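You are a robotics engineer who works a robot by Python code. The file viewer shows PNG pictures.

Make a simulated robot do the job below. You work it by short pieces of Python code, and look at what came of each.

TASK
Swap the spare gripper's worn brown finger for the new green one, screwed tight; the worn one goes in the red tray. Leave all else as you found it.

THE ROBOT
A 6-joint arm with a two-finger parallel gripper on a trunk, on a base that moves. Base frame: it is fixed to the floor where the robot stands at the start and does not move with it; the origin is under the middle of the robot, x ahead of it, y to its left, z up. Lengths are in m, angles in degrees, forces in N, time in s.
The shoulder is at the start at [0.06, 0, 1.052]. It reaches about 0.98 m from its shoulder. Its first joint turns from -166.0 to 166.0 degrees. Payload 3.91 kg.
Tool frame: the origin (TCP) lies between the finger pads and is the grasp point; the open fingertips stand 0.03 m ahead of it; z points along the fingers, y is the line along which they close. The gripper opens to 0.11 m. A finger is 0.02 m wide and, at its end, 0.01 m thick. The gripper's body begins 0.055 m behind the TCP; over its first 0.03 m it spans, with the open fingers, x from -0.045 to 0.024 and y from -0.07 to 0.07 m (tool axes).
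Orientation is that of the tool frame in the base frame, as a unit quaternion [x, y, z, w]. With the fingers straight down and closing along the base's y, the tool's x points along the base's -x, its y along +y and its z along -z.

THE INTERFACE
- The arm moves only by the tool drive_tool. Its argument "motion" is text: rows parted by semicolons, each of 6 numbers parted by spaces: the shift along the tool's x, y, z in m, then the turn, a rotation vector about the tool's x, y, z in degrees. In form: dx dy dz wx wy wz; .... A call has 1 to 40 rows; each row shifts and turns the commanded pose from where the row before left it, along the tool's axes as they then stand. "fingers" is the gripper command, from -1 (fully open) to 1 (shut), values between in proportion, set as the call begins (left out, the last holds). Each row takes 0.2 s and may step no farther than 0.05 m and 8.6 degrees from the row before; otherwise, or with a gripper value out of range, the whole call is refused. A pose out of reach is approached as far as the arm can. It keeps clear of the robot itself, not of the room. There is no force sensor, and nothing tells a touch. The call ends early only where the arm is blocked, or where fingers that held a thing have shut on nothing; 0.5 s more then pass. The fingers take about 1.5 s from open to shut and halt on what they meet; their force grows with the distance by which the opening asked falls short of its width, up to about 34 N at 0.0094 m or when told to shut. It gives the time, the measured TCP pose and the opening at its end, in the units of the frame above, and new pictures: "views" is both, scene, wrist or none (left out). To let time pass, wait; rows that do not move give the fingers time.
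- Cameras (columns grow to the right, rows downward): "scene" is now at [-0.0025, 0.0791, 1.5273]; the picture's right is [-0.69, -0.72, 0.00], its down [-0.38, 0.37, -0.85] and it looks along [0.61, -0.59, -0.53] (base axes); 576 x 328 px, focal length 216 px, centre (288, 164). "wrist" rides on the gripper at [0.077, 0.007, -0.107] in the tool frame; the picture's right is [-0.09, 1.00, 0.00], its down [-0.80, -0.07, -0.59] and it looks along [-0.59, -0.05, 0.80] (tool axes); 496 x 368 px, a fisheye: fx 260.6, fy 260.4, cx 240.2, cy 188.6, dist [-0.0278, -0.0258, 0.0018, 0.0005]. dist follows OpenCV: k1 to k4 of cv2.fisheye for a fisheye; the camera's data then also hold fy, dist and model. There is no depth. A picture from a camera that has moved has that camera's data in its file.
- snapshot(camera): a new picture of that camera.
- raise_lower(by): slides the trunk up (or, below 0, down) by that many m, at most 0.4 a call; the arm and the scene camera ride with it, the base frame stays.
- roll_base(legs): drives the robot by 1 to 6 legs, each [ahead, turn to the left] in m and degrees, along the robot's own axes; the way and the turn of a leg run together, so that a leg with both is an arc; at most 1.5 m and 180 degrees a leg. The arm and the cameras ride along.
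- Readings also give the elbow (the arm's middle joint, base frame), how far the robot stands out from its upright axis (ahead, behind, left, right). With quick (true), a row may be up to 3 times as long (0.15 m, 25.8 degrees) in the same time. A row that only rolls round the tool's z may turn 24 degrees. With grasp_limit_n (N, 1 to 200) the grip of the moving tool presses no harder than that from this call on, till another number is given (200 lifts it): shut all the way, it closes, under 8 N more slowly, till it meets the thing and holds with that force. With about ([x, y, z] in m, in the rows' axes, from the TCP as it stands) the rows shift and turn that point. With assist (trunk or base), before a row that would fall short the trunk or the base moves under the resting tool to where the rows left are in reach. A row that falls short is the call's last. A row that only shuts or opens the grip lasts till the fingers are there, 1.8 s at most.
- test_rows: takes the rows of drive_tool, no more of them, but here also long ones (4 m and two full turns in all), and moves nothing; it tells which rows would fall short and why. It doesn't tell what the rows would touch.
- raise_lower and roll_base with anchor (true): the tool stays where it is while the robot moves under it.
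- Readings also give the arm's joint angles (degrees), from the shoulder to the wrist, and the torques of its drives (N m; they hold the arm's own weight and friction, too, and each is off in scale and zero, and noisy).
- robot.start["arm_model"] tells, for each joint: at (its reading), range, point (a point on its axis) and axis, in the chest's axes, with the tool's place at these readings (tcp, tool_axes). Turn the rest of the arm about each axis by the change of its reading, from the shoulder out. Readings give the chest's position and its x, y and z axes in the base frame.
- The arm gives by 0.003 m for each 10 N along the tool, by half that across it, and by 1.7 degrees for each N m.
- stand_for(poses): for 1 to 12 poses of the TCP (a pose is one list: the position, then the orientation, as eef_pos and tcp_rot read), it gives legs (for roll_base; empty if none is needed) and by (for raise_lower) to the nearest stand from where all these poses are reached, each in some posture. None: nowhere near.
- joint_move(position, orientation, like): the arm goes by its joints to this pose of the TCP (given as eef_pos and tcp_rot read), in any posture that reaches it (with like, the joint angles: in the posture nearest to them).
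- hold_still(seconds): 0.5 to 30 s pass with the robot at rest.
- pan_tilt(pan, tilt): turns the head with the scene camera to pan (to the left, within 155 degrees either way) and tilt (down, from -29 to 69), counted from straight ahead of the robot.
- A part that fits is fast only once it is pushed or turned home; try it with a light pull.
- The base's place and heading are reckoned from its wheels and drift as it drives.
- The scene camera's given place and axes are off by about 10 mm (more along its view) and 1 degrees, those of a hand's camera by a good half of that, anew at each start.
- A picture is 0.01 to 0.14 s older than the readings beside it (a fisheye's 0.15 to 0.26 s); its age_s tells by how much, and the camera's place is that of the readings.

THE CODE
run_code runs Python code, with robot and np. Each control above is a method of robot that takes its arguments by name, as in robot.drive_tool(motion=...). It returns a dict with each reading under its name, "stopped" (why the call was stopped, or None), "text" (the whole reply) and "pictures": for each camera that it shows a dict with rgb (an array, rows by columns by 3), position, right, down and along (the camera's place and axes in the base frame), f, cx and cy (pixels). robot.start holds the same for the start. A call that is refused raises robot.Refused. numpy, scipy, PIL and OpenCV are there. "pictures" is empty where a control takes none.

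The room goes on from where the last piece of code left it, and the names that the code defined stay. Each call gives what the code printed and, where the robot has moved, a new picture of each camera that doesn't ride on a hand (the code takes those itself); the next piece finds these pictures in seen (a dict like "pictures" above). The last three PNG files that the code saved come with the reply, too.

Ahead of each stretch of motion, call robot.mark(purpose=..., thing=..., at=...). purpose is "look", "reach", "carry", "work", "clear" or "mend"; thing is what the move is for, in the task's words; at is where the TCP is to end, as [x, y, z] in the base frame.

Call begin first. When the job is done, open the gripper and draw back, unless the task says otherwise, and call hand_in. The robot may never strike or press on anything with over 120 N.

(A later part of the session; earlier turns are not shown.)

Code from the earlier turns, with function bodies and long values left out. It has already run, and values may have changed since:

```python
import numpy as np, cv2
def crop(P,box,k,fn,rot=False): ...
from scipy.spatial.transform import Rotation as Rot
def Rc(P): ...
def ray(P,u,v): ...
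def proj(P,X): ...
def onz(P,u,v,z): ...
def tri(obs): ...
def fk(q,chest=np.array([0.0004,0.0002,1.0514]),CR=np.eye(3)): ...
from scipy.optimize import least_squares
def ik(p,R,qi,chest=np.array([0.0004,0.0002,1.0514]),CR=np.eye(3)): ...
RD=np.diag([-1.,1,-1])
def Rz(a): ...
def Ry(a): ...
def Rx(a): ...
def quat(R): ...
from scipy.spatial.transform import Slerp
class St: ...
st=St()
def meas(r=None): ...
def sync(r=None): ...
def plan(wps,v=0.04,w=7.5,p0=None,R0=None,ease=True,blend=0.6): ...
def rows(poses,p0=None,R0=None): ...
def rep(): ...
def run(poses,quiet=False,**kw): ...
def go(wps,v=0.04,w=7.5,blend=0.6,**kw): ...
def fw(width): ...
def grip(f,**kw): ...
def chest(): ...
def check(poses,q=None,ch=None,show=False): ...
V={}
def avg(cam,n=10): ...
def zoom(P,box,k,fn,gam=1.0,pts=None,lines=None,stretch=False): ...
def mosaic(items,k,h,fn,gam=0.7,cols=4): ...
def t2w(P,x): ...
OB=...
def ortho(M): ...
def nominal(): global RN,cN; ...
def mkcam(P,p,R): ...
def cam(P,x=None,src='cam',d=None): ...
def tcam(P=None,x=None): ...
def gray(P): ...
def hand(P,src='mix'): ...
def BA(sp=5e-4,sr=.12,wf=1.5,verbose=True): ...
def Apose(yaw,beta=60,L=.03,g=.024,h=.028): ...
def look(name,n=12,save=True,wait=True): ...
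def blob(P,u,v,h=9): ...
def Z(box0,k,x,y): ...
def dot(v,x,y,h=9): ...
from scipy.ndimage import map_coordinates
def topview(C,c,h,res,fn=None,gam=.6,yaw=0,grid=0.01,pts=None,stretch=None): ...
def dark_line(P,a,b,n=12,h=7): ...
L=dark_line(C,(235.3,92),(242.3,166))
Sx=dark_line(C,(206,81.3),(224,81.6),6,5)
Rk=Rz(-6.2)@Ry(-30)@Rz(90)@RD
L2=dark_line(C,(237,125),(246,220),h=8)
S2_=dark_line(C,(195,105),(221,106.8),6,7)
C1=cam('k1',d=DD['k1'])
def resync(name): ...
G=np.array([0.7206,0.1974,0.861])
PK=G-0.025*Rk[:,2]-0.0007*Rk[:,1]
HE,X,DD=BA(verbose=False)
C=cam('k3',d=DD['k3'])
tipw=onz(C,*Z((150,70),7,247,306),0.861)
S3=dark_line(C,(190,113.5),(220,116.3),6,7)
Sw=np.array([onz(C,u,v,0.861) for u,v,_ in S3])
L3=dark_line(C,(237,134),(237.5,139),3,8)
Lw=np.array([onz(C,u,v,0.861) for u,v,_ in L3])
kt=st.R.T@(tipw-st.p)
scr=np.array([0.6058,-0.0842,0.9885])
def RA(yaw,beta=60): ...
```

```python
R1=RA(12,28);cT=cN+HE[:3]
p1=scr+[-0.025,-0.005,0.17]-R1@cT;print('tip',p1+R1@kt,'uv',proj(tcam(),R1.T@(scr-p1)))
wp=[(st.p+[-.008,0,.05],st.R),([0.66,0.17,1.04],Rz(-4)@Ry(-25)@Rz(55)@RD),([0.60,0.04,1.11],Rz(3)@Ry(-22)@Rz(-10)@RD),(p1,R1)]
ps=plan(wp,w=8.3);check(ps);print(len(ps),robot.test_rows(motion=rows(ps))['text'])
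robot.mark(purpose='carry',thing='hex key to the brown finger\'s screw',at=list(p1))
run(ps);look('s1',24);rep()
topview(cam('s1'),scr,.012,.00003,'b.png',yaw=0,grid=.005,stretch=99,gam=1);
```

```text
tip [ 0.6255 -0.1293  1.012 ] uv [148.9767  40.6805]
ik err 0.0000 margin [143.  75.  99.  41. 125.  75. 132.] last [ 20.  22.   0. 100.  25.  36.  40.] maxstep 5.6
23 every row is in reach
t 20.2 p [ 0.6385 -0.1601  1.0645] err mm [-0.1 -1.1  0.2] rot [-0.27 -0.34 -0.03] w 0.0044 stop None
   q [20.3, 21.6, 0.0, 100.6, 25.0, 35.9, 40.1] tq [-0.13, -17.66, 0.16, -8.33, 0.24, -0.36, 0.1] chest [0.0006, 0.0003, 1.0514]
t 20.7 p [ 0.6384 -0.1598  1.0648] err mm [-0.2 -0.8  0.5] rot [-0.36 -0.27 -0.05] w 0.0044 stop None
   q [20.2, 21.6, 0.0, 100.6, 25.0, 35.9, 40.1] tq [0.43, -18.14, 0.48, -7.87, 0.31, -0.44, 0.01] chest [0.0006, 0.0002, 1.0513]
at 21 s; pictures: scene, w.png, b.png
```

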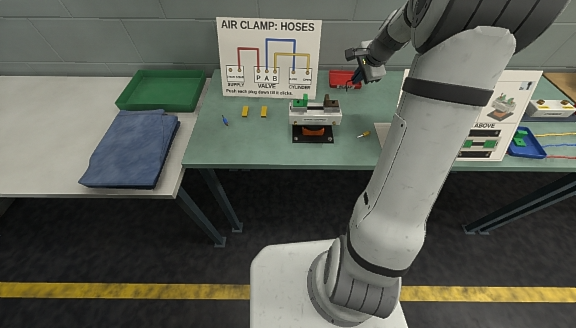

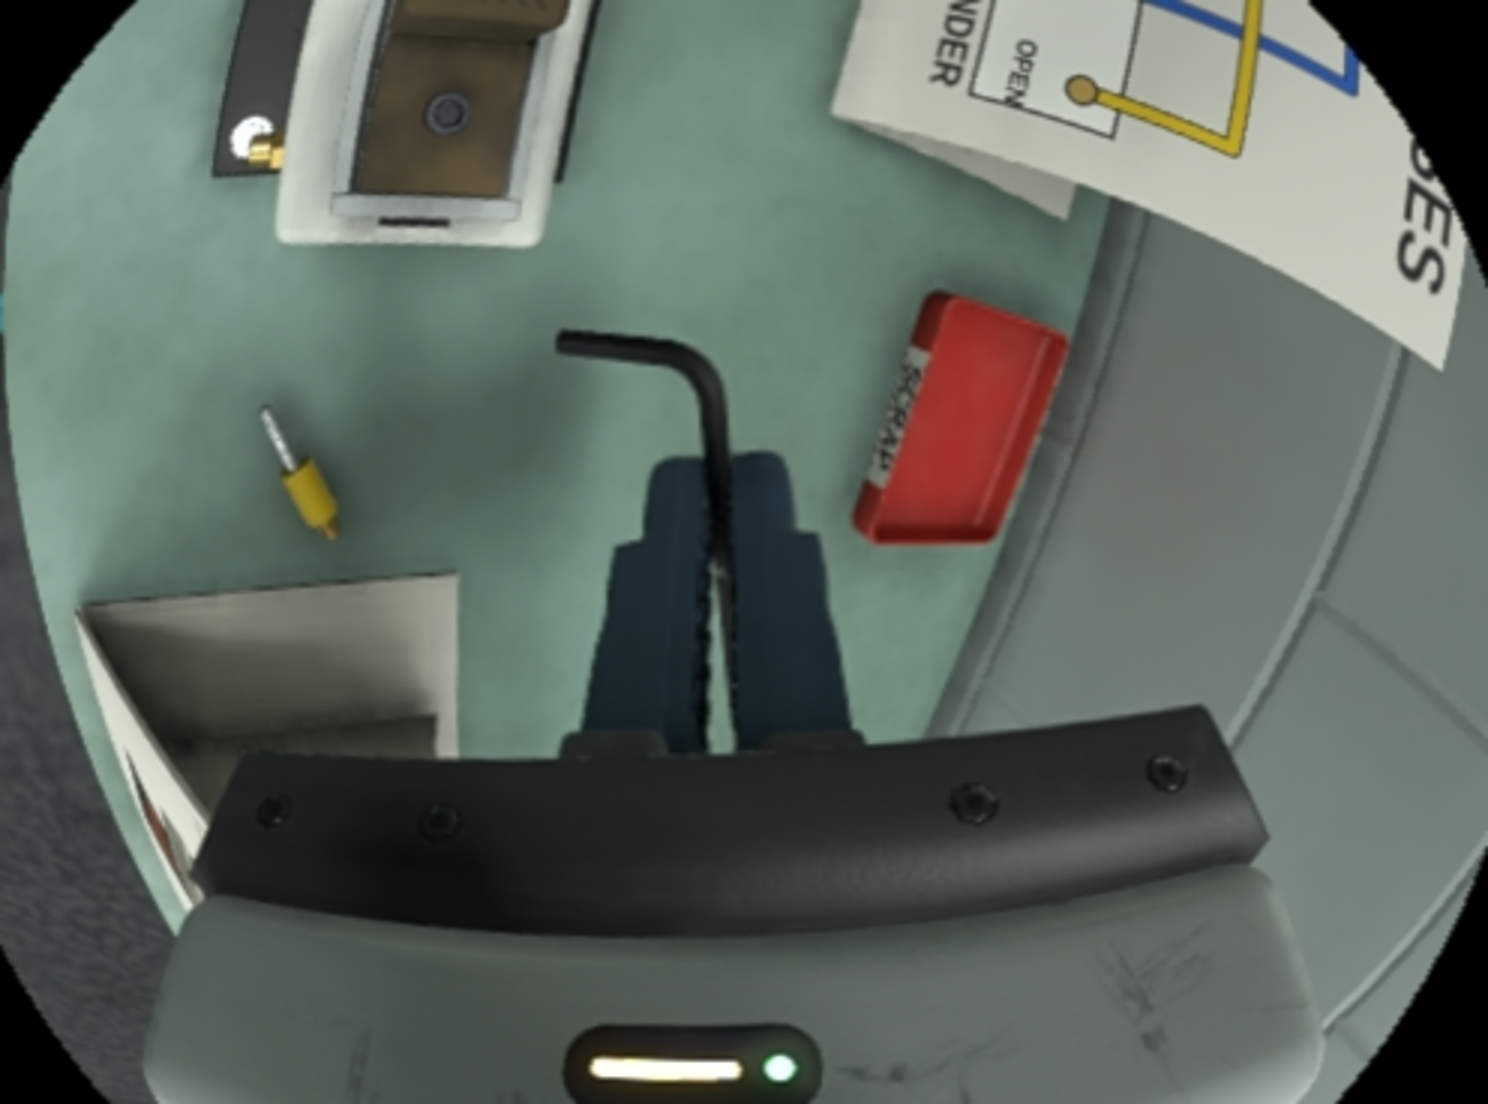

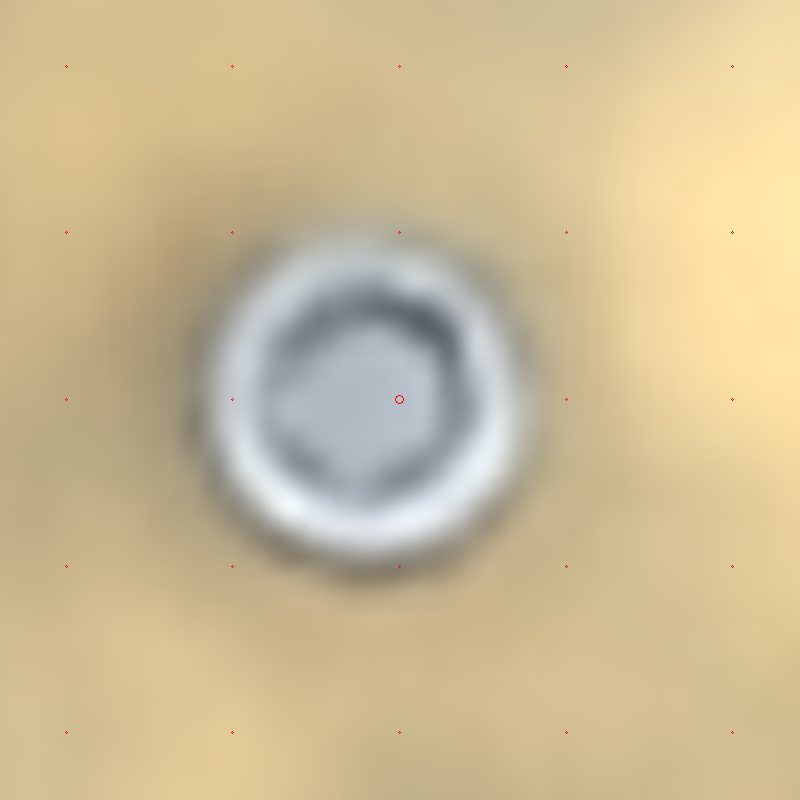

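```python
look('s1',50,False,False)
def samp(C,G,img=None):
    g=gray(C) if img is None else img;uv=proj(C,G.reshape(-1,3));return map_coordinates(g,[uv[:,1],uv[:,0]],order=3).reshape(G.shape[:-1])
def polar(C,c,rs,img=None):
    th=np.radians(np.arange(0,360,3));G=c+rs[:,None,None]*np.stack([np.cos(th),np.sin(th),0*th],-1)[None];return samp(C,G,img),th
def centre(C,c,rs=np.arange(.0022,.0056,.0002)):
    from scipy.optimize import minimize
    f=lambda x:-np.var(np.diff(polar(C,c+[x[0]*1e-3,x[1]*1e-3,0],rs)[0].mean(1)))
    x=minimize(f,[0,0],method='Nelder-Mead',options={'initial_simplex':[[0,0],[.3,0],[0,.3]]}).x;return c+[x[0]*1e-3,x[1]*1e-3,0]
def hexang(C,c):
    rs=np.arange(.0018,.0042,.0001);I,th=polar(C,c,rs);m=I.mean(1);dm=np.gradient(m,rs);h=(I*np.exp(6j*th)).mean(1)*2
    z=-(h*dm).sum()/(dm*dm).sum()
    print('corner dir',round(np.degrees(np.angle(z))/6,1),'amp mm',round(abs(z)*1e3,3),[(round(r*1e3,1),round(float(np.degrees(np.angle(-a*np.sign(d)))/6)),round(float(abs(a)),1)) for r,a,d in list(zip(rs.tolist(),h,dm))[::3]])
C=cam('s1');c=centre(C,scr+[0,.001,0]);print(c);hexang(C,c)
OB['bscrew']['s1']=tuple(proj(C,c))
for v in('a2','a2b','a1'):
    C2=cam(v,d=DD[v]);c2=centre(C2,scr);print(v,c2,proj(C2,c2),OB['bscrew'][v]);hexang(C2,c2)
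zoom(C,(65,0,205,90),10,'a.png',0.7,pts=[proj(C,X[n]) for n in ['b_no','b_fo','plR','boltR']])
topview(C,c,.006,.000015,'b.png',yaw=0,grid=.005,stretch=99,gam=2);
```

```text
[ 0.6059 -0.0832  0.9885]
corner dir 8.8 amp mm 0.037 [(1.8, -7, 0.7), (2.1, -6, 1.2), (2.4, -7, 1.4), (2.7, -10, 1.4), (3.0, 16, 1.7), (3.3, 13, 1.9), (3.6, 11, 1.1), (3.9, -2, 0.3)]
a2 [ 0.6057 -0.0841  0.9885] [218.5015 153.4328] (218.9, 153.3)
corner dir -1.9 amp mm 0.042 [(1.8, 8, 0.2), (2.1, 4, 0.5), (2.4, 1, 0.8), (2.7, -1, 1.0), (3.0, -3, 1.1), (3.3, -4, 1.1), (3.6, -6, 0.9), (3.9, -9, 0.8)]
a2b [ 0.6057 -0.0841  0.9885] [215.5386 156.1784] (np.float64(215.6789093017578), np.float64(156.13075256347656))
corner dir 14.6 amp mm 0.011 [(1.8, 16, 0.4), (2.1, 16, 0.5), (2.4, 17, 0.4), (2.7, 20, 0.2), (3.0, -25, 0.1), (3.3, -1, 0.2), (3.6, 5, 0.6), (3.9, 7, 1.0)]
a1 [ 0.6062 -0.0832  0.9885] [286.3056 147.9335] (286.2, 147.6)
corner dir -22.9 amp mm 0.017 [(1.8, 13, 0.1), (2.1, 18, 0.1), (2.4, 23, 0.2), (2.7, -29, 0.2), (3.0, -22, 0.3), (3.3, -18, 0.4), (3.6, -14, 0.4), (3.9, -10, 0.4)]
at 21 s; pictures: a.png, b.png
```

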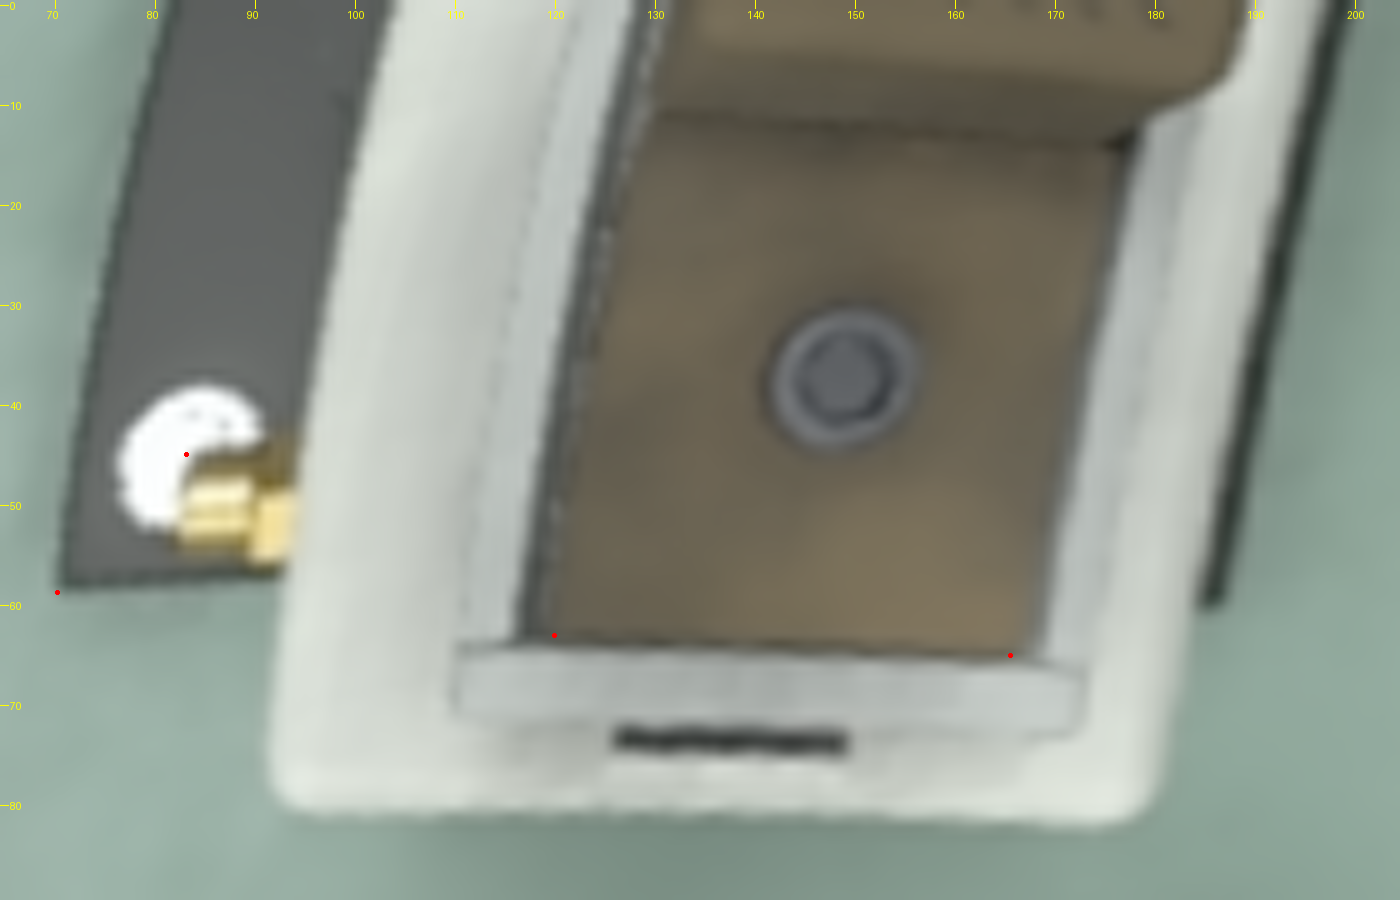

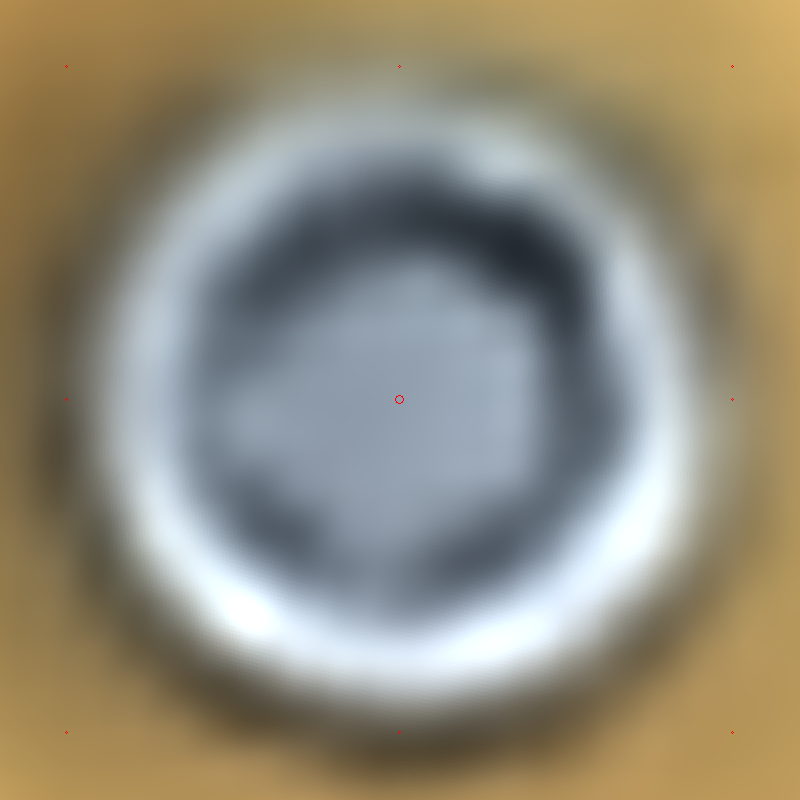

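```python
OB['bscrew'].update({'a2':(218.5,153.43),'a2b':(215.54,156.18),'a1':(286.3,147.9)})
OB['plR']['s1']=Z((65,0),10,55,592);OB['b_no']['s1']=Z((65,0),10,552,634);OB['b_fo']['s1']=Z((65,0),10,1018,657)
OB['post']['s1']=Z((0,0),3,76,606);OB['postB']['s1']=Z((0,0),3,458,573)
HE,X,DD=BA(verbose=False);print(DD['s1'])
for n in ['bscrew','b_no','b_fo','plR','post','postB','gt_no','g_no']: print(n,X[n],[list(np.round(proj(cam(v,d=DD[v]),X[n])-uv,1).tolist()) for v,uv in OB[n].items()])
scr=X['bscrew'].copy();resync('s1')
print(dark_line(V['s1'],(190,113.5),(220,116.3),6,7)-S3)
def tipw(wps,k=None,**kw):
    k=kt if k is None else k
    return [(p-R@k,R) for p,R in plan(wps,p0=st.p+st.R@k,**kw)]
ps=tipw([(scr+[0.003,-0.012,0.022],RA(22,55)),(scr+[0,0,0.007],RA(24,60))],v=0.012,w=6);check(ps)
robot.mark(purpose='carry',thing='hex key to the brown finger\'s screw',at=list(ps[-1][0]))
run(ps);look('s2',20);rep()
C=cam('s2');p,R=hand(V['s2']);print('tip-scr',(p+R@kt-scr)*1e3)
zoom(C,(130,70,250,160),11,'a.png',0.55,pts=[proj(C,scr),proj(C,p+R@kt)]);
```

```text
cost 34.61354813791546 HE [2.2952 0.0114 3.65  ] [ 0.1013  0.1467 -0.303 ] sd [0.458  0.3664 0.5214] [0.0987 0.1225 0.1073]
[-0.0001  0.     -0.0003  0.0004 -0.0002 -0.0005]
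bscrew [ 0.6053 -0.0832  0.9906] [[0.0, -0.0], [0.0, 0.0], [0.1, 0.0], [-0.1, 0.1]]
b_no [ 0.588  -0.0993  0.9824] [[0.3, -0.6], [-0.1, 0.0], [-0.0, 0.2], [0.3, 0.0]]
b_fo [ 0.6191 -0.1028  0.9841] [[-0.2, 0.6], [-0.4, -0.2], [0.4, -0.1], [-0.2, -0.1]]
plR [ 0.5338 -0.0933  0.8515] [[-0.3, -0.5], [0.1, -0.2], [0.4, 0.3], [0.1, 0.0], [0.2, 0.2]]
post [ 0.4386 -0.2608  0.8508] [[0.6, 0.4], [-0.1, 0.3], [-0.3, -0.1], [-0.3, 0.0], [-0.3, -0.1]]
postB [ 0.6293 -0.2812  0.8491] [[-0.1, 0.1], [0.2, -0.2], [-0.4, 0.1], [0.1, -0.2]]
gt_no [0.6011 0.0243 1.0101] [[-0.1, 0.1], [0.0, 0.0], [-0.1, -0.1]]
g_no [0.6048 0.0609 0.983 ] [[0.2, -0.3], [0.0, 0.1], [0.0, 0.2]]
[[ 0.      0.      0.    ]
 [ 0.0046 -0.0498  0.1   ]
 [ 0.      0.      0.    ]
 [ 0.      0.      0.    ]
 [-0.0093  0.0996  0.2   ]
 [ 0.      0.      0.    ]]
ik err 0.0000 margin [137.  97.  99.  24.  64.  72. 126.] last [ 27.  19.   0. 123. 100.  43. -46.] maxstep 15.5
t 22.6 p [ 0.5984 -0.1208  1.0458] err mm [0.3 0.5 0.3] rot [ 0.31 -0.26 -0.1 ] w 0.0044 stop None
   q [27.3, 19.1, 0.0, 123.3, 100.6, 43.6, -45.9] tq [0.69, -15.05, 0.34, -7.01, 0.52, 0.64, 0.13] chest [0.0006, 0.0002, 1.0514]
t 23.1 p [ 0.5984 -0.1208  1.046 ] err mm [0.3 0.5 0.5] rot [ 0.26 -0.04 -0.11] w 0.0044 stop None
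   q [27.3, 19.1, 0.0, 123.2, 100.5, 43.5, -45.8] tq [0.52, -15.66, 0.14, -6.48, 0.54, 0.61, 0.08] chest [0.0005, 0.0002, 1.0513]
tip-scr [0.4409 0.4992 7.7346]
at 23 s; pictures: scene, w.png, a.png
```

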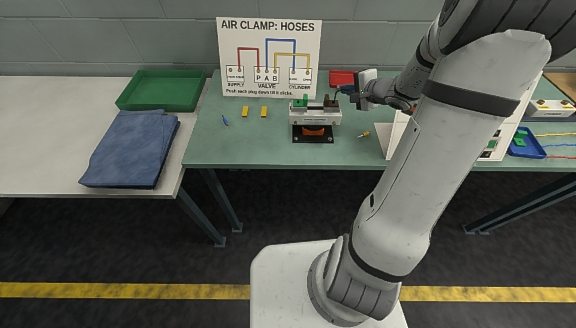

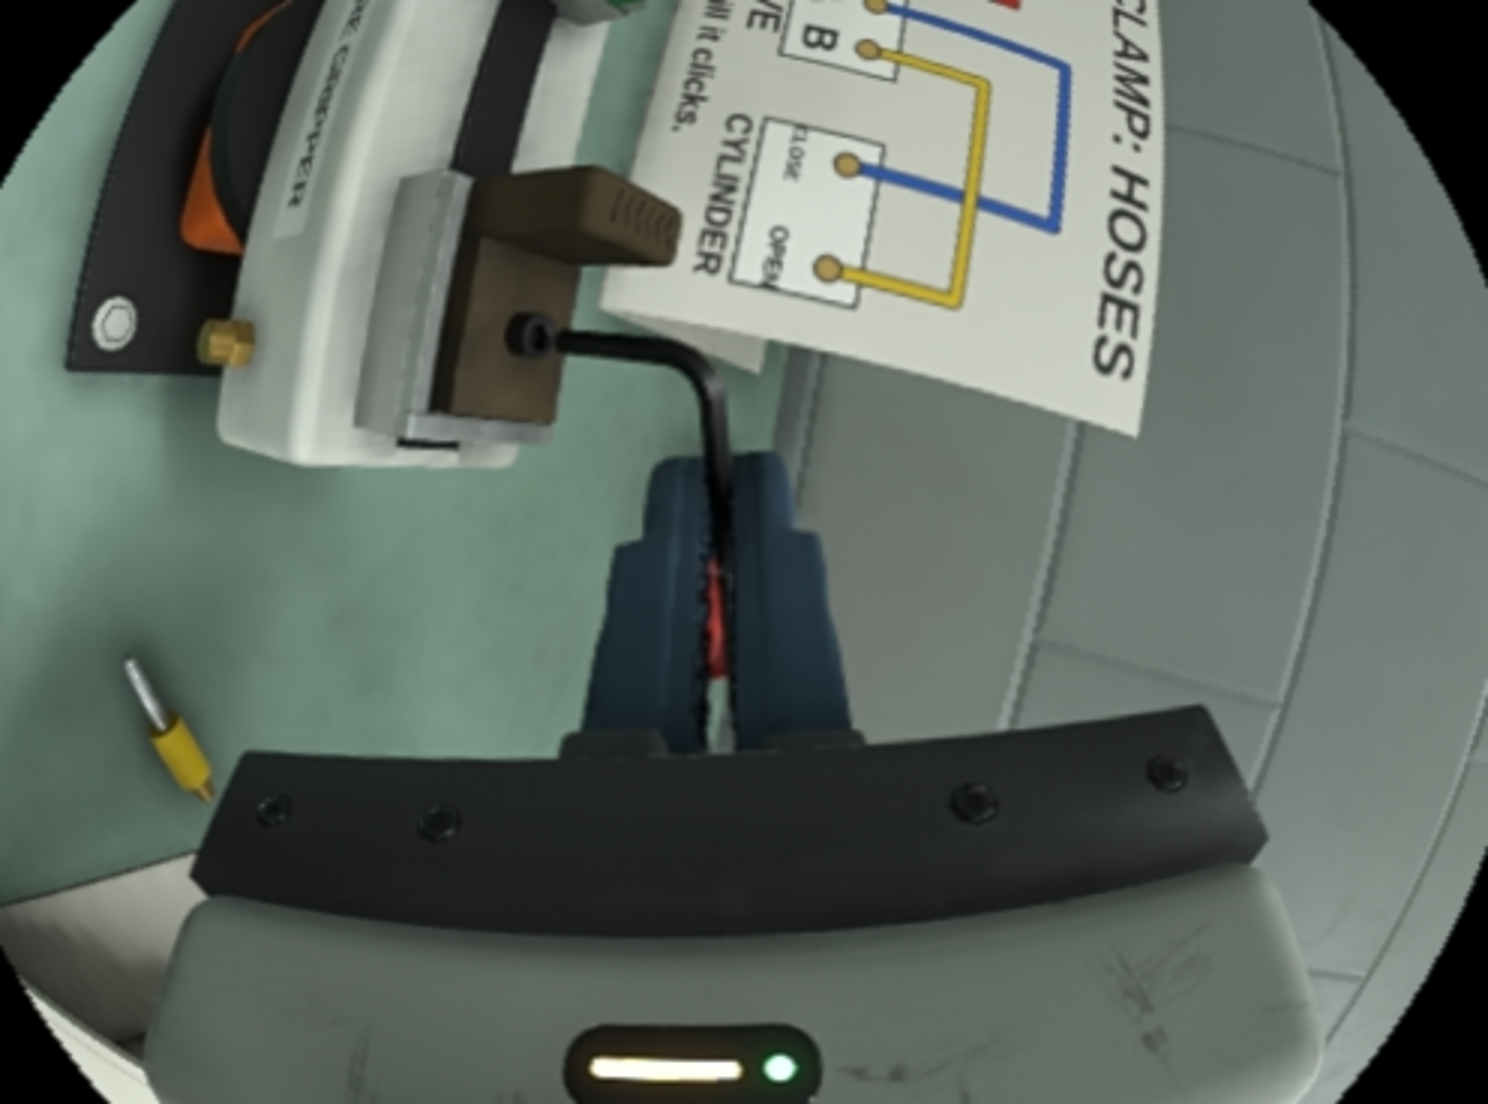

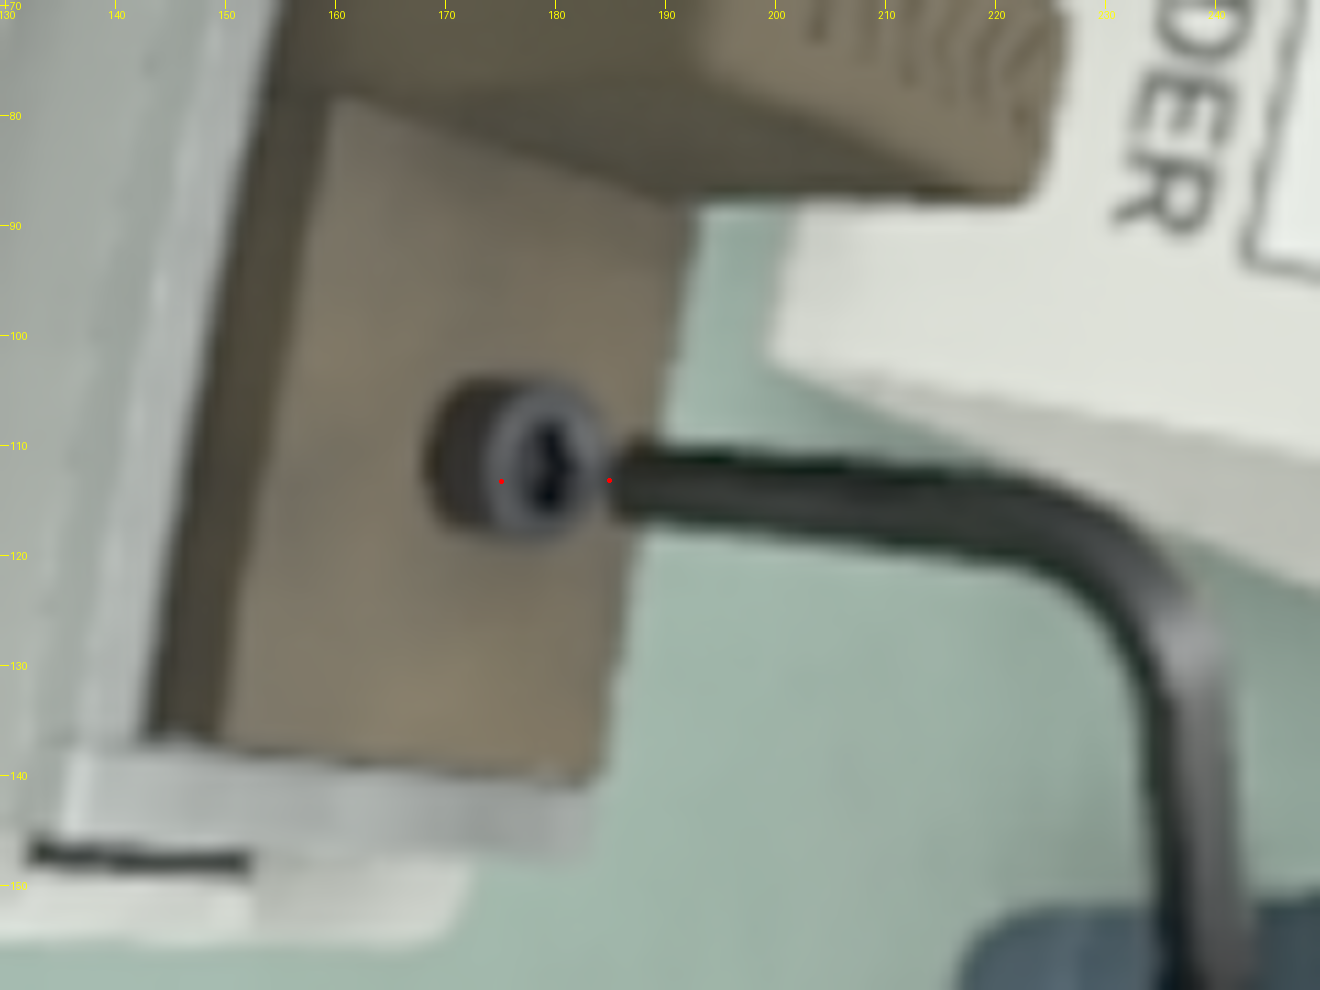

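```python
OB['bscrew']['s2']=Z((130,70),11,543,462);OB['b_no']['s2']=Z((130,70),11,216,745);OB['b_fo']['s2']=Z((130,70),11,602,790)
OB['plR']['s2']=Z((0,0),3,65,372);OB['boltR']['s2']=Z((0,0),3,114.5,323)
OB['dClose']['s2']=dot('s2',847,163,6);OB['c1']['s2']=Z((0,0),3,765,118);OB['c2']['s2']=Z((0,0),3,885,146)
OB['dOpen']={'s1':dot('s1',1081,89,7),'s2':dot('s2',828,268,7)}
OB['dB']={'k1':dot('k1',188,237),'a2b':dot('a2b',1403,515),'s2':dot('s2',867,48,6)}
HE,X,DD=BA(verbose=False)
for v in DD: print(v,np.round(np.r_[DD[v][:3]*1e3,np.degrees(DD[v][3:])],2))
for n in ['bscrew','b_no','b_fo','plR','boltR','dClose','dOpen','dB','c1','gt_no','g_no','kshort','R_nl']: print(n,X[n],[list(np.round(proj(cam(v,d=DD[v]),X[n])-uv,1).tolist()) for v,uv in OB[n].items()])
def handd(v):
    p,R=hand(V[v]);d=DD.get(v,np.zeros(6));return p+d[:3],Rot.from_rotvec(d[3:]).as_matrix()@R
zk=np.mean([X[n][2] for n in('R_nl','R_fl','R_fr','R_nr')])+.0025
C=cam('k3',d=DD['k3']);p,R=handd('k3');kt=R.T@(onz(C,*Z((150,70),7,247,306),zk)-p);print(zk,kt)
p,R=handd('s2');print('tip-scr',(p+R@kt-X['bscrew'])*1e3)
```

```text
cost 49.212291337316394 HE [ 2.8918 -0.1452  3.1472] [ 0.1212  0.0139 -0.4059] sd [0.4208 0.3477 0.5221] [0.0868 0.1059 0.0995]
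a1 [ 0.81 -1.07 -1.4   0.11  0.27 -0.01]
a2 [-0.83 -1.92  1.19 -0.16  0.06  2.35]
a2b [ 0.35  0.02  0.75  0.1   0.05 -0.05]
k1 [ 0.32  0.21 -0.01 -0.05 -0.02  0.02]
k2 [-0.41 -0.09 -0.04  0.01 -0.04  0.03]
k3 [-0.01 -0.22  0.07 -0.   -0.    0.01]
s1 [ 0.22  0.43 -0.12  0.02 -0.03 -0.01]
s2 [-0.71 -0.39 -0.75 -0.02 -0.01 -0.07]
w0 [ 0.11  0.05  0.1  -0.02 -0.03  0.04]
bscrew [ 0.6049 -0.0828  0.9926] [[-0.0, -0.2], [0.1, -0.2], [0.2, -0.2], [-0.2, -0.0], [0.4, 0.5]]
b_no [ 0.5878 -0.0987  0.9855] [[0.4, -0.3], [-0.1, 0.4], [-0.1, 0.6], [0.3, -0.1], [-0.5, -0.2]]
b_fo [ 0.6186 -0.1021  0.9869] [[-0.1, 0.7], [-0.5, -0.0], [0.2, 0.2], [-0.1, -0.1], [-0.3, -0.3]]
plR [ 0.5341 -0.0933  0.8541] [[-0.3, -0.4], [0.2, -0.1], [0.7, 0.5], [0.2, 0.1], [0.1, 0.1], [-0.2, 0.1]]
boltR [ 0.5501 -0.0798  0.8621] [[-0.0, -0.1], [-0.0, 0.0], [0.0, -0.2], [0.2, 0.1]]
dClose [0.8677 0.0296 0.9465] [[0.1, -0.1], [0.2, 0.1], [-0.1, -0.1]]
dOpen [ 0.8539 -0.0321  0.952 ] [[-0.0, 0.0], [0.0, -0.0]]
dB [0.8836 0.1085 0.9488] [[-0.0, 0.2], [-0.4, -0.3], [0.3, 0.3]]
c1 [0.8476 0.0508 0.9054] [[-0.0, 0.1], [-0.2, -0.1], [0.1, 0.1]]
gt_no [0.6005 0.024  1.0123] [[-0.1, 0.1], [0.0, 0.0], [-0.1, -0.1]]
g_no [0.6041 0.0602 0.9852] [[0.2, -0.3], [0.0, 0.1], [0.0, 0.1]]
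kshort [0.7498 0.1617 0.8639] [[0.1, 0.0], [0.4, 0.1], [0.5, 0.1], [0.2, -0.2], [0.1, -0.1]]
R_nl [0.7028 0.1824 0.8599] [[-0.1, 0.3], [0.1, -0.0], [-0.1, 0.2], [-0.1, -0.0], [0.1, -0.1], [0.1, 0.1]]
0.8621909302036429 [ 0.0322 -0.0305  0.0419]
tip-scr [-0.9873 -0.452   5.5867]
at 23 s; pictures: none, as the robot has not moved
```

```python
scr=X['bscrew'].copy();resync('s2')
robot.mark(purpose='work',thing='hex key into the screw\'s socket',at=list(scr+[0,0,-.002]-RA(24)@kt))
run(tipw([(scr+[0,0,0.003],RA(24)),(scr+[0,0,-0.002],RA(24))],v=0.002,blend=0.1));look('s3',16,False);rep()
def show(v,box=(140,80,260,160),k=11,fn='a.png',gam=.55,extra=()):
    C=cam(v);p,R=hand(V[v]);print('tip-scr',(p+R@kt-scr)*1e3)
    return zoom(C,box,k,fn,gam,pts=[proj(C,scr),proj(C,p+R@kt)]+[proj(C,e) for e in extra])
show('s3');print((dark_line(V['s3'],(190,113.5),(220,116.3),6,7)-S3)[:,1])
```

```text
t 24.5 p [ 0.6    -0.1203  1.0382] err mm [1.1 0.5 0.3] rot [-0.12  0.05  0.37] w 0.0044 stop None
   q [27.1, 19.8, 0.0, 123.2, 100.9, 43.5, -47.1] tq [-0.11, -15.3, 0.6, -7.06, 0.64, 0.74, 0.03] chest [0.0006, 0.0002, 1.0513]
t 25.0 p [ 0.6    -0.1202  1.0383] err mm [1.1 0.6 0.4] rot [-0.12  0.05  0.37] w 0.0044 stop None
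   q [27.1, 19.8, 0.0, 123.2, 100.9, 43.5, -47.1] tq [0.25, -15.8, 0.76, -6.8, 0.59, 0.59, -0.01] chest [0.0005, 0.0002, 1.0513]
tip-scr [ 0.835   0.5162 -1.4617]
[-0.1991 -0.2489  0.     -0.4481 -0.2489 -0.4481]
at 25 s; pictures: scene, a.png
```

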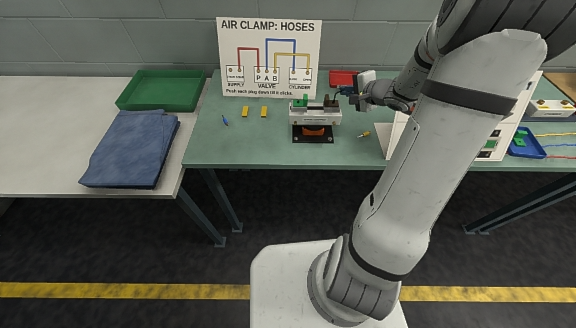

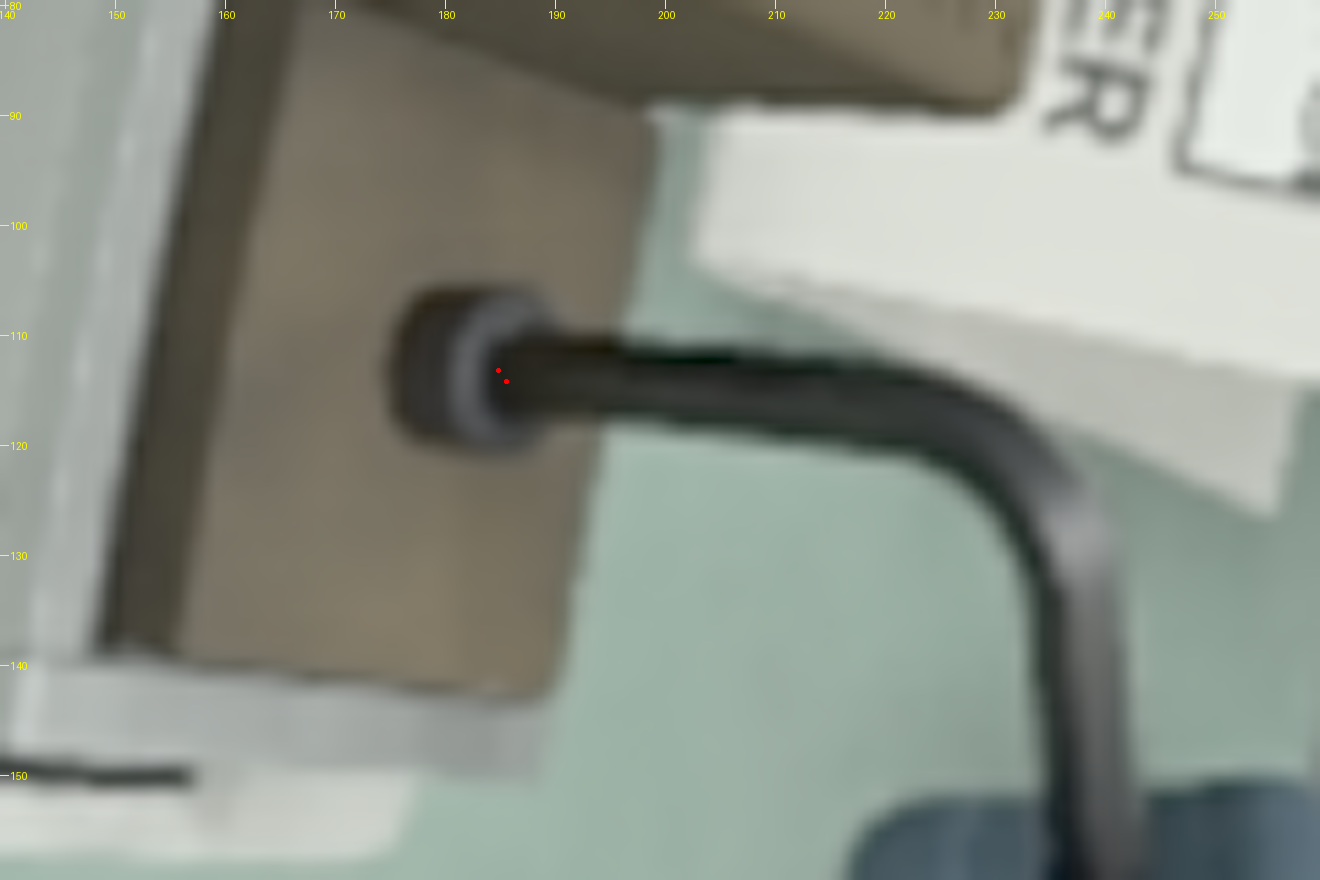

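```python
def g8(P):
    g=gray(P);g=(g/np.percentile(g,95)).clip(0,1.1)**.7*230;return g.clip(0,255).astype(np.uint8)
def track(va,vb,uv,win=15,init=None):
    uv=np.float32(uv).reshape(-1,1,2)
    p,s_,e=cv2.calcOpticalFlowPyrLK(g8(V[va]),g8(V[vb]),uv,None if init is None else np.float32(init).reshape(-1,1,2),winSize=(win,win),maxLevel=1,flags=0 if init is None else cv2.OPTFLOW_USE_INITIAL_FLOW,criteria=(3,50,.003))
    return p.reshape(-1,2).astype(float)
def pnp(v,Xs,uv,sp=.003,sr=1.):
    f=lambda d:np.r_[(proj(cam(v,d=d),Xs)-uv).ravel()/.25,d[:3]/sp,d[3:]/np.radians(sr)]
    r=least_squares(f,np.zeros(6),x_scale=1e-3,loss='soft_l1');DD[v]=r.x
    print(v,'true-read',np.round(np.r_[r.x[:3]*1e3,np.degrees(r.x[3:])],2),'res',np.round(np.hypot(*(r.fun[:-6].reshape(-1,2).T))*.25,1));return r.x
def relpose(va,vb,Xs):
    Xs=np.array(Xs);ua=proj(cam(va,d=DD[va]),Xs);ub=track(va,vb,ua,init=proj(cam(vb,d=DD[va]),Xs));return pnp(vb,Xs,ub)
C=cam('s2',d=DD['s2'])
LM=[X[n] for n in['b_no','plR','boltR','dClose','dOpen','dB','c1','c2']]+[onz(C,*Z((0,0),3,x,y),z) for x,y,z in[(130,662,.853),(205,793,.855),(760,374,.85),(398,441,.963),(455,168,.965),(227,342,.92),(635,210,1.012),(484,236,.986),(186,243,.858)]]
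relpose('s2','s3',LM)
p,R=handd('s3');p2,R2=handd('s2');print('tip-scr',(p+R@kt-scr)*1e3,'tcp move',(p-p2)*1e3,Rot.from_matrix(R@R2.T).as_rotvec(degrees=True))
```

```text
s3 true-read [-1.35  0.03  0.9  -0.13 -0.01 -0.06] res [0.2 0.1 0.1 0.  0.1 0.1 0.  0.2 0.1 0.7 0.2 0.2 0.3 0.1 0.2 0.6 0.3]
tip-scr [-0.4662  0.4286 -0.6495] tcp move [ 0.9197  1.279  -5.8647] [-0.5494  0.0641  0.5207]
at 25 s; pictures: none, as the robot has not moved
```

```python
resync('s3')
run(tipw([(scr+[0,0,-0.0036],RA(24))],v=0.0015));look('s4',16,False);rep()
def tipstate(va,vb):
    relpose(va,vb,LM);p,R=handd(vb);print('tip-scr',(p+R@kt-scr)*1e3,'vs cmd',(p-st.p)*1e3,Rot.from_matrix(R@st.R.T).as_rotvec(degrees=True))
    print('key shift px',(dark_line(V[vb],(190,113.5),(220,116.3),6,7)-S3)[:,1],(dark_line(V[vb],(237,134),(237.5,139),3,8)-L3)[:,0])
tipstate('s2','s4');zoom(V['s4'],(140,80,260,160),11,'a.png',.55);
```

```text
t 26.2 p [ 0.599  -0.1202  1.0363] err mm [0.1 0.6 0. ] rot [0.42 0.02 0.1 ] w 0.0044 stop None
   q [27.2, 20.3, 0.0, 123.2, 101.3, 43.8, -47.2] tq [0.52, -13.54, 0.27, -4.96, -0.08, 0.12, -0.05] chest [0.0006, 0.0002, 1.0514]
t 26.7 p [ 0.5989 -0.1201  1.0363] err mm [0.  0.7 0. ] rot [0.42 0.02 0.1 ] w 0.0044 stop None
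   q [27.2, 20.3, 0.0, 123.2, 101.4, 43.8, -47.2] tq [0.53, -14.11, 0.59, -4.79, 0.0, 0.09, -0.08] chest [0.0005, 0.0003, 1.0514]
s4 true-read [ 0.08 -0.28  0.42 -0.17  0.05 -0.02] res [0.2 0.1 0.1 0.  0.1 0.1 0.1 0.1 0.4 3.5 0.2 0.2 0.3 0.2 0.2 0.4 0.2]
tip-scr [ 0.3665  0.2677 -3.2031] vs cmd [0.4881 0.0298 0.2203] [0.2839 0.1172 0.0375]
key shift px [-0.4481 -0.4481 -0.1494 -0.697  -0.3485 -0.6472] [-2.2388  0.199   0.0995]
at 27 s; pictures: scene, a.png
```

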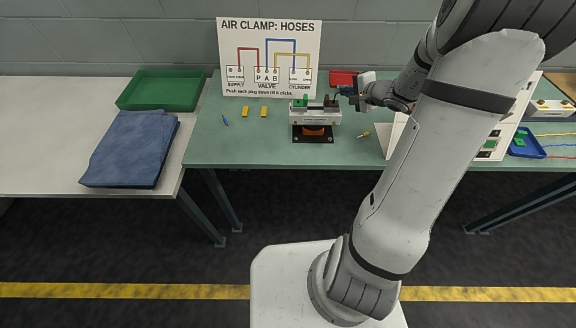

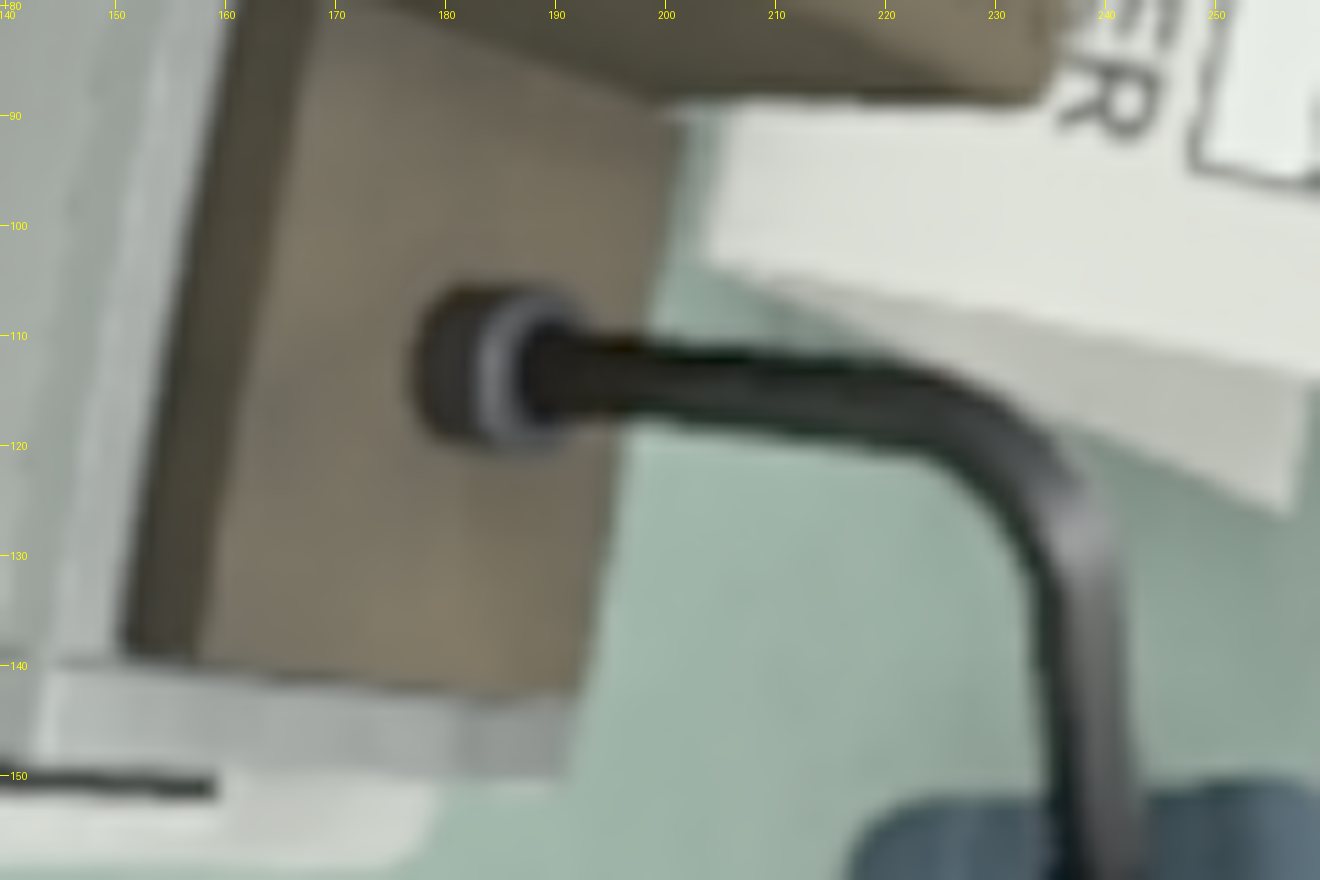

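```python
def jac(r,pt):
    q=np.array(r['joint angles']);ch=(np.array(r['chest position']),ortho(np.array(r['chest axes']).T));p,R,_=fk(q,*ch);l=R.T@(pt-p);J=[]
    for i in (0,1,3,4,5,6):
        q2=q.copy();q2[i]+=.01;p2,R2,_=fk(q2,*ch);J.append(np.r_[p2+R2@l-pt,Rot.from_matrix(R2@R.T).as_rotvec()]/np.radians(.01))
    return np.array(J)
def gbasis(r):
    q=np.array(r['joint angles'])
    def U(q):
        p,R,pts=fk(q);return np.array([pts[3][2],pts[5][2]-pts[3][2],R[2,2],R[2,0]])
    o=[]
    for i in (0,1,3,4,5,6):
        q2=q.copy();q2[i]+=.01;o.append((U(q2)-U(q))/np.radians(.01))
    return np.array(o)
IDX=[0,1,3,4,5,6];SG=np.array([.45,.6,.5,.12,.1,.07])
FREE=[robot.start]+[V[k]['r'] for k in('a1','a2','a2b','k1','k2','s1','s2','s3')]
def gfit():
    global GP
    A=np.vstack([np.c_[gbasis(r),np.eye(6)]/SG[:,None] for r in FREE]);b=np.concatenate([np.array(r['joint torques'])[IDX]/SG for r in FREE])
    GP=np.linalg.lstsq(A,b,rcond=None)[0];print(GP,((A@GP-b).reshape(-1,6)*SG).std(0))
gfit()
def ext(r=None):
    r=r or st.r;return np.c_[gbasis(r),np.eye(6)]@GP-np.array(r['joint torques'])[IDX]
def wrench(pt,r=None,sm=(.3,.3,2)):
    r=r or st.r;J=jac(r,pt);A=np.vstack([J/SG[:,None],np.diag(1/np.r_[30,30,30,sm])]);w=np.linalg.lstsq(A,np.r_[ext(r)/SG,np.zeros(6)],rcond=None)[0]
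    return np.round(w,2)
print(wrench(scr,V['s3']['r']),wrench(scr))
robot.mark(purpose='work',thing='loosen the screw with the hex key',at=list(scr+[0,0,-.0036]-RA(30)@kt))
run(tipw([(scr+[0,0,-0.0036],RA(30))],w=2));look('s5',16,False);rep();print(wrench(scr))
tipstate('s2','s5');zoom(V['s5'],(140,80,260,160),11,'a.png',.55);
```

```text
[52.2159 17.6533  1.1046  0.0143  0.3689 -1.7653 -1.7218  0.0939 -0.1005
  0.0092] [0.2172 0.2526 0.1767 0.042  0.0364 0.0313]
[-0.33 -0.19  0.12  0.05  0.03  0.04] [ 2.02 -0.12  3.25  0.01  0.05  0.05]
t 27.9 p [ 0.6038 -0.1217  1.0375] err mm [ 0.9 -0.5  1.2] rot [ 0.49 -0.09 -0.32] w 0.0044 stop None
   q [28.4, 22.2, 0.0, 120.2, 94.6, 47.8, -45.1] tq [0.56, -13.99, 0.41, -4.67, -0.17, 0.25, -0.13] chest [0.0005, 0.0002, 1.0514]
t 28.4 p [ 0.6037 -0.1217  1.0375] err mm [ 0.8 -0.5  1.2] rot [ 0.49 -0.09 -0.32] w 0.0044 stop None
   q [28.4, 22.2, 0.0, 120.2, 94.6, 47.8, -45.0] tq [0.29, -14.33, 0.51, -4.52, -0.13, 0.2, -0.1] chest [0.0005, 0.0002, 1.0514]
[ 2.12 -0.52  3.89 -0.03  0.08 -0.02]
s5 true-read [-1.33  0.65 -0.66 -0.21  0.04 -0.13] res [ 0.4  0.5  0.5  0.2  0.2  0.1  0.2  0.2  1.  22.8  0.1  0.5  2.6  1.9
  0.1  0.4  0.4]
tip-scr [-0.3226  0.2512 -2.9956] vs cmd [-0.6673 -0.0084  0.376 ] [ 0.3398  0.007  -0.5208]
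key shift px [-0.697  -0.5974 -0.6472 -0.8961 -0.3485 -0.4481] [0.4478 0.199  0.199 ]
at 28 s; pictures: scene, a.png
```

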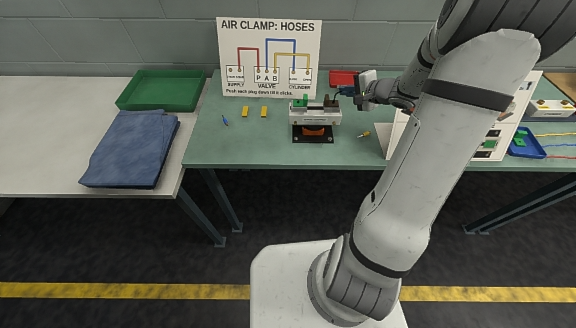

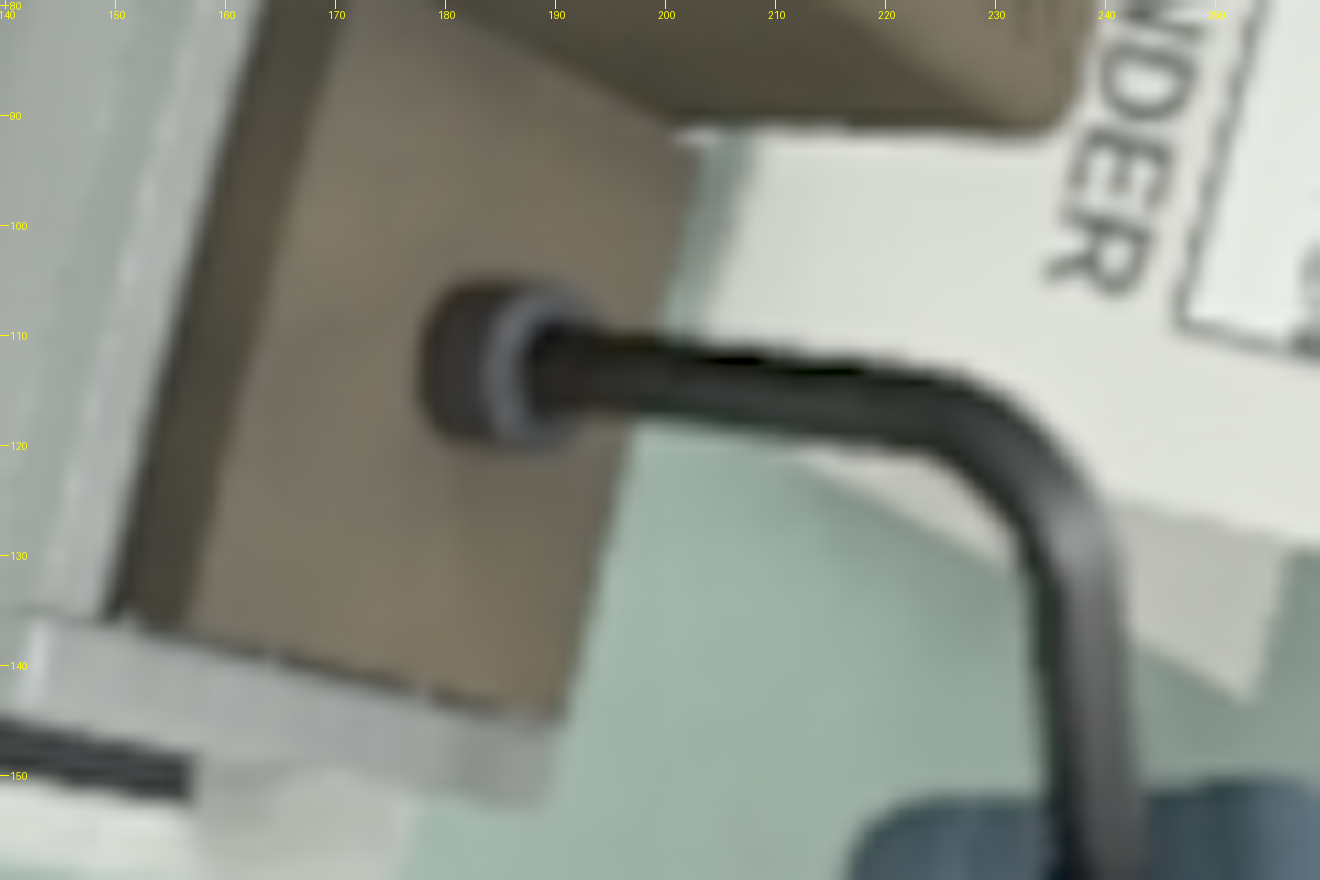

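```python
LM.pop(9)
tp=scr+[0.0005,0,-0.0036]
run(tipw([(tp,RA(39))],w=2.5));look('s6',16,False);rep();print(wrench(scr))
tipstate('s5','s6');zoom(V['s6'],(140,80,260,160),11,'a.png',.55);
```

```text
t 29.6 p [ 0.609  -0.1215  1.0374] err mm [-0.4 -0.4  1.1] rot [ 0.29  0.36 -0.04] w 0.0044 stop None
   q [29.5, 25.3, 0.0, 114.4, 84.2, 54.2, -41.6] tq [-0.05, -15.87, 0.16, -5.86, 0.54, 0.52, 0.02] chest [0.0005, -0.0, 1.0513]
t 30.1 p [ 0.609  -0.1215  1.0374] err mm [-0.4 -0.4  1.1] rot [ 0.29  0.36 -0.04] w 0.0044 stop None
   q [29.4, 25.3, 0.0, 114.5, 84.2, 54.1, -41.6] tq [-0.5, -17.1, 0.46, -6.1, 0.58, 0.52, 0.05] chest [0.0004, 0.0001, 1.0513]
[-0.12 -1.77  1.2   0.1   0.01  0.16]
s6 true-read [-0.94  0.64  0.05 -0.17 -0.05 -0.3 ] res [ 0.7  1.4  0.3  0.1  0.1  0.2  0.3  0.5  0.4 47.8  0.6  3.   2.4  0.8
  0.5  0.8]
tip-scr [-0.5457  0.4183 -2.8876] vs cmd [-1.0889  0.3091  0.6274] [ 0.1035  0.2277 -0.3454]
key shift px [-0.4978 -0.5476 -0.7468 -0.9459 -0.2987 -0.4481] [0.2488 0.199  0.0498]
at 30 s; pictures: scene, a.png
```

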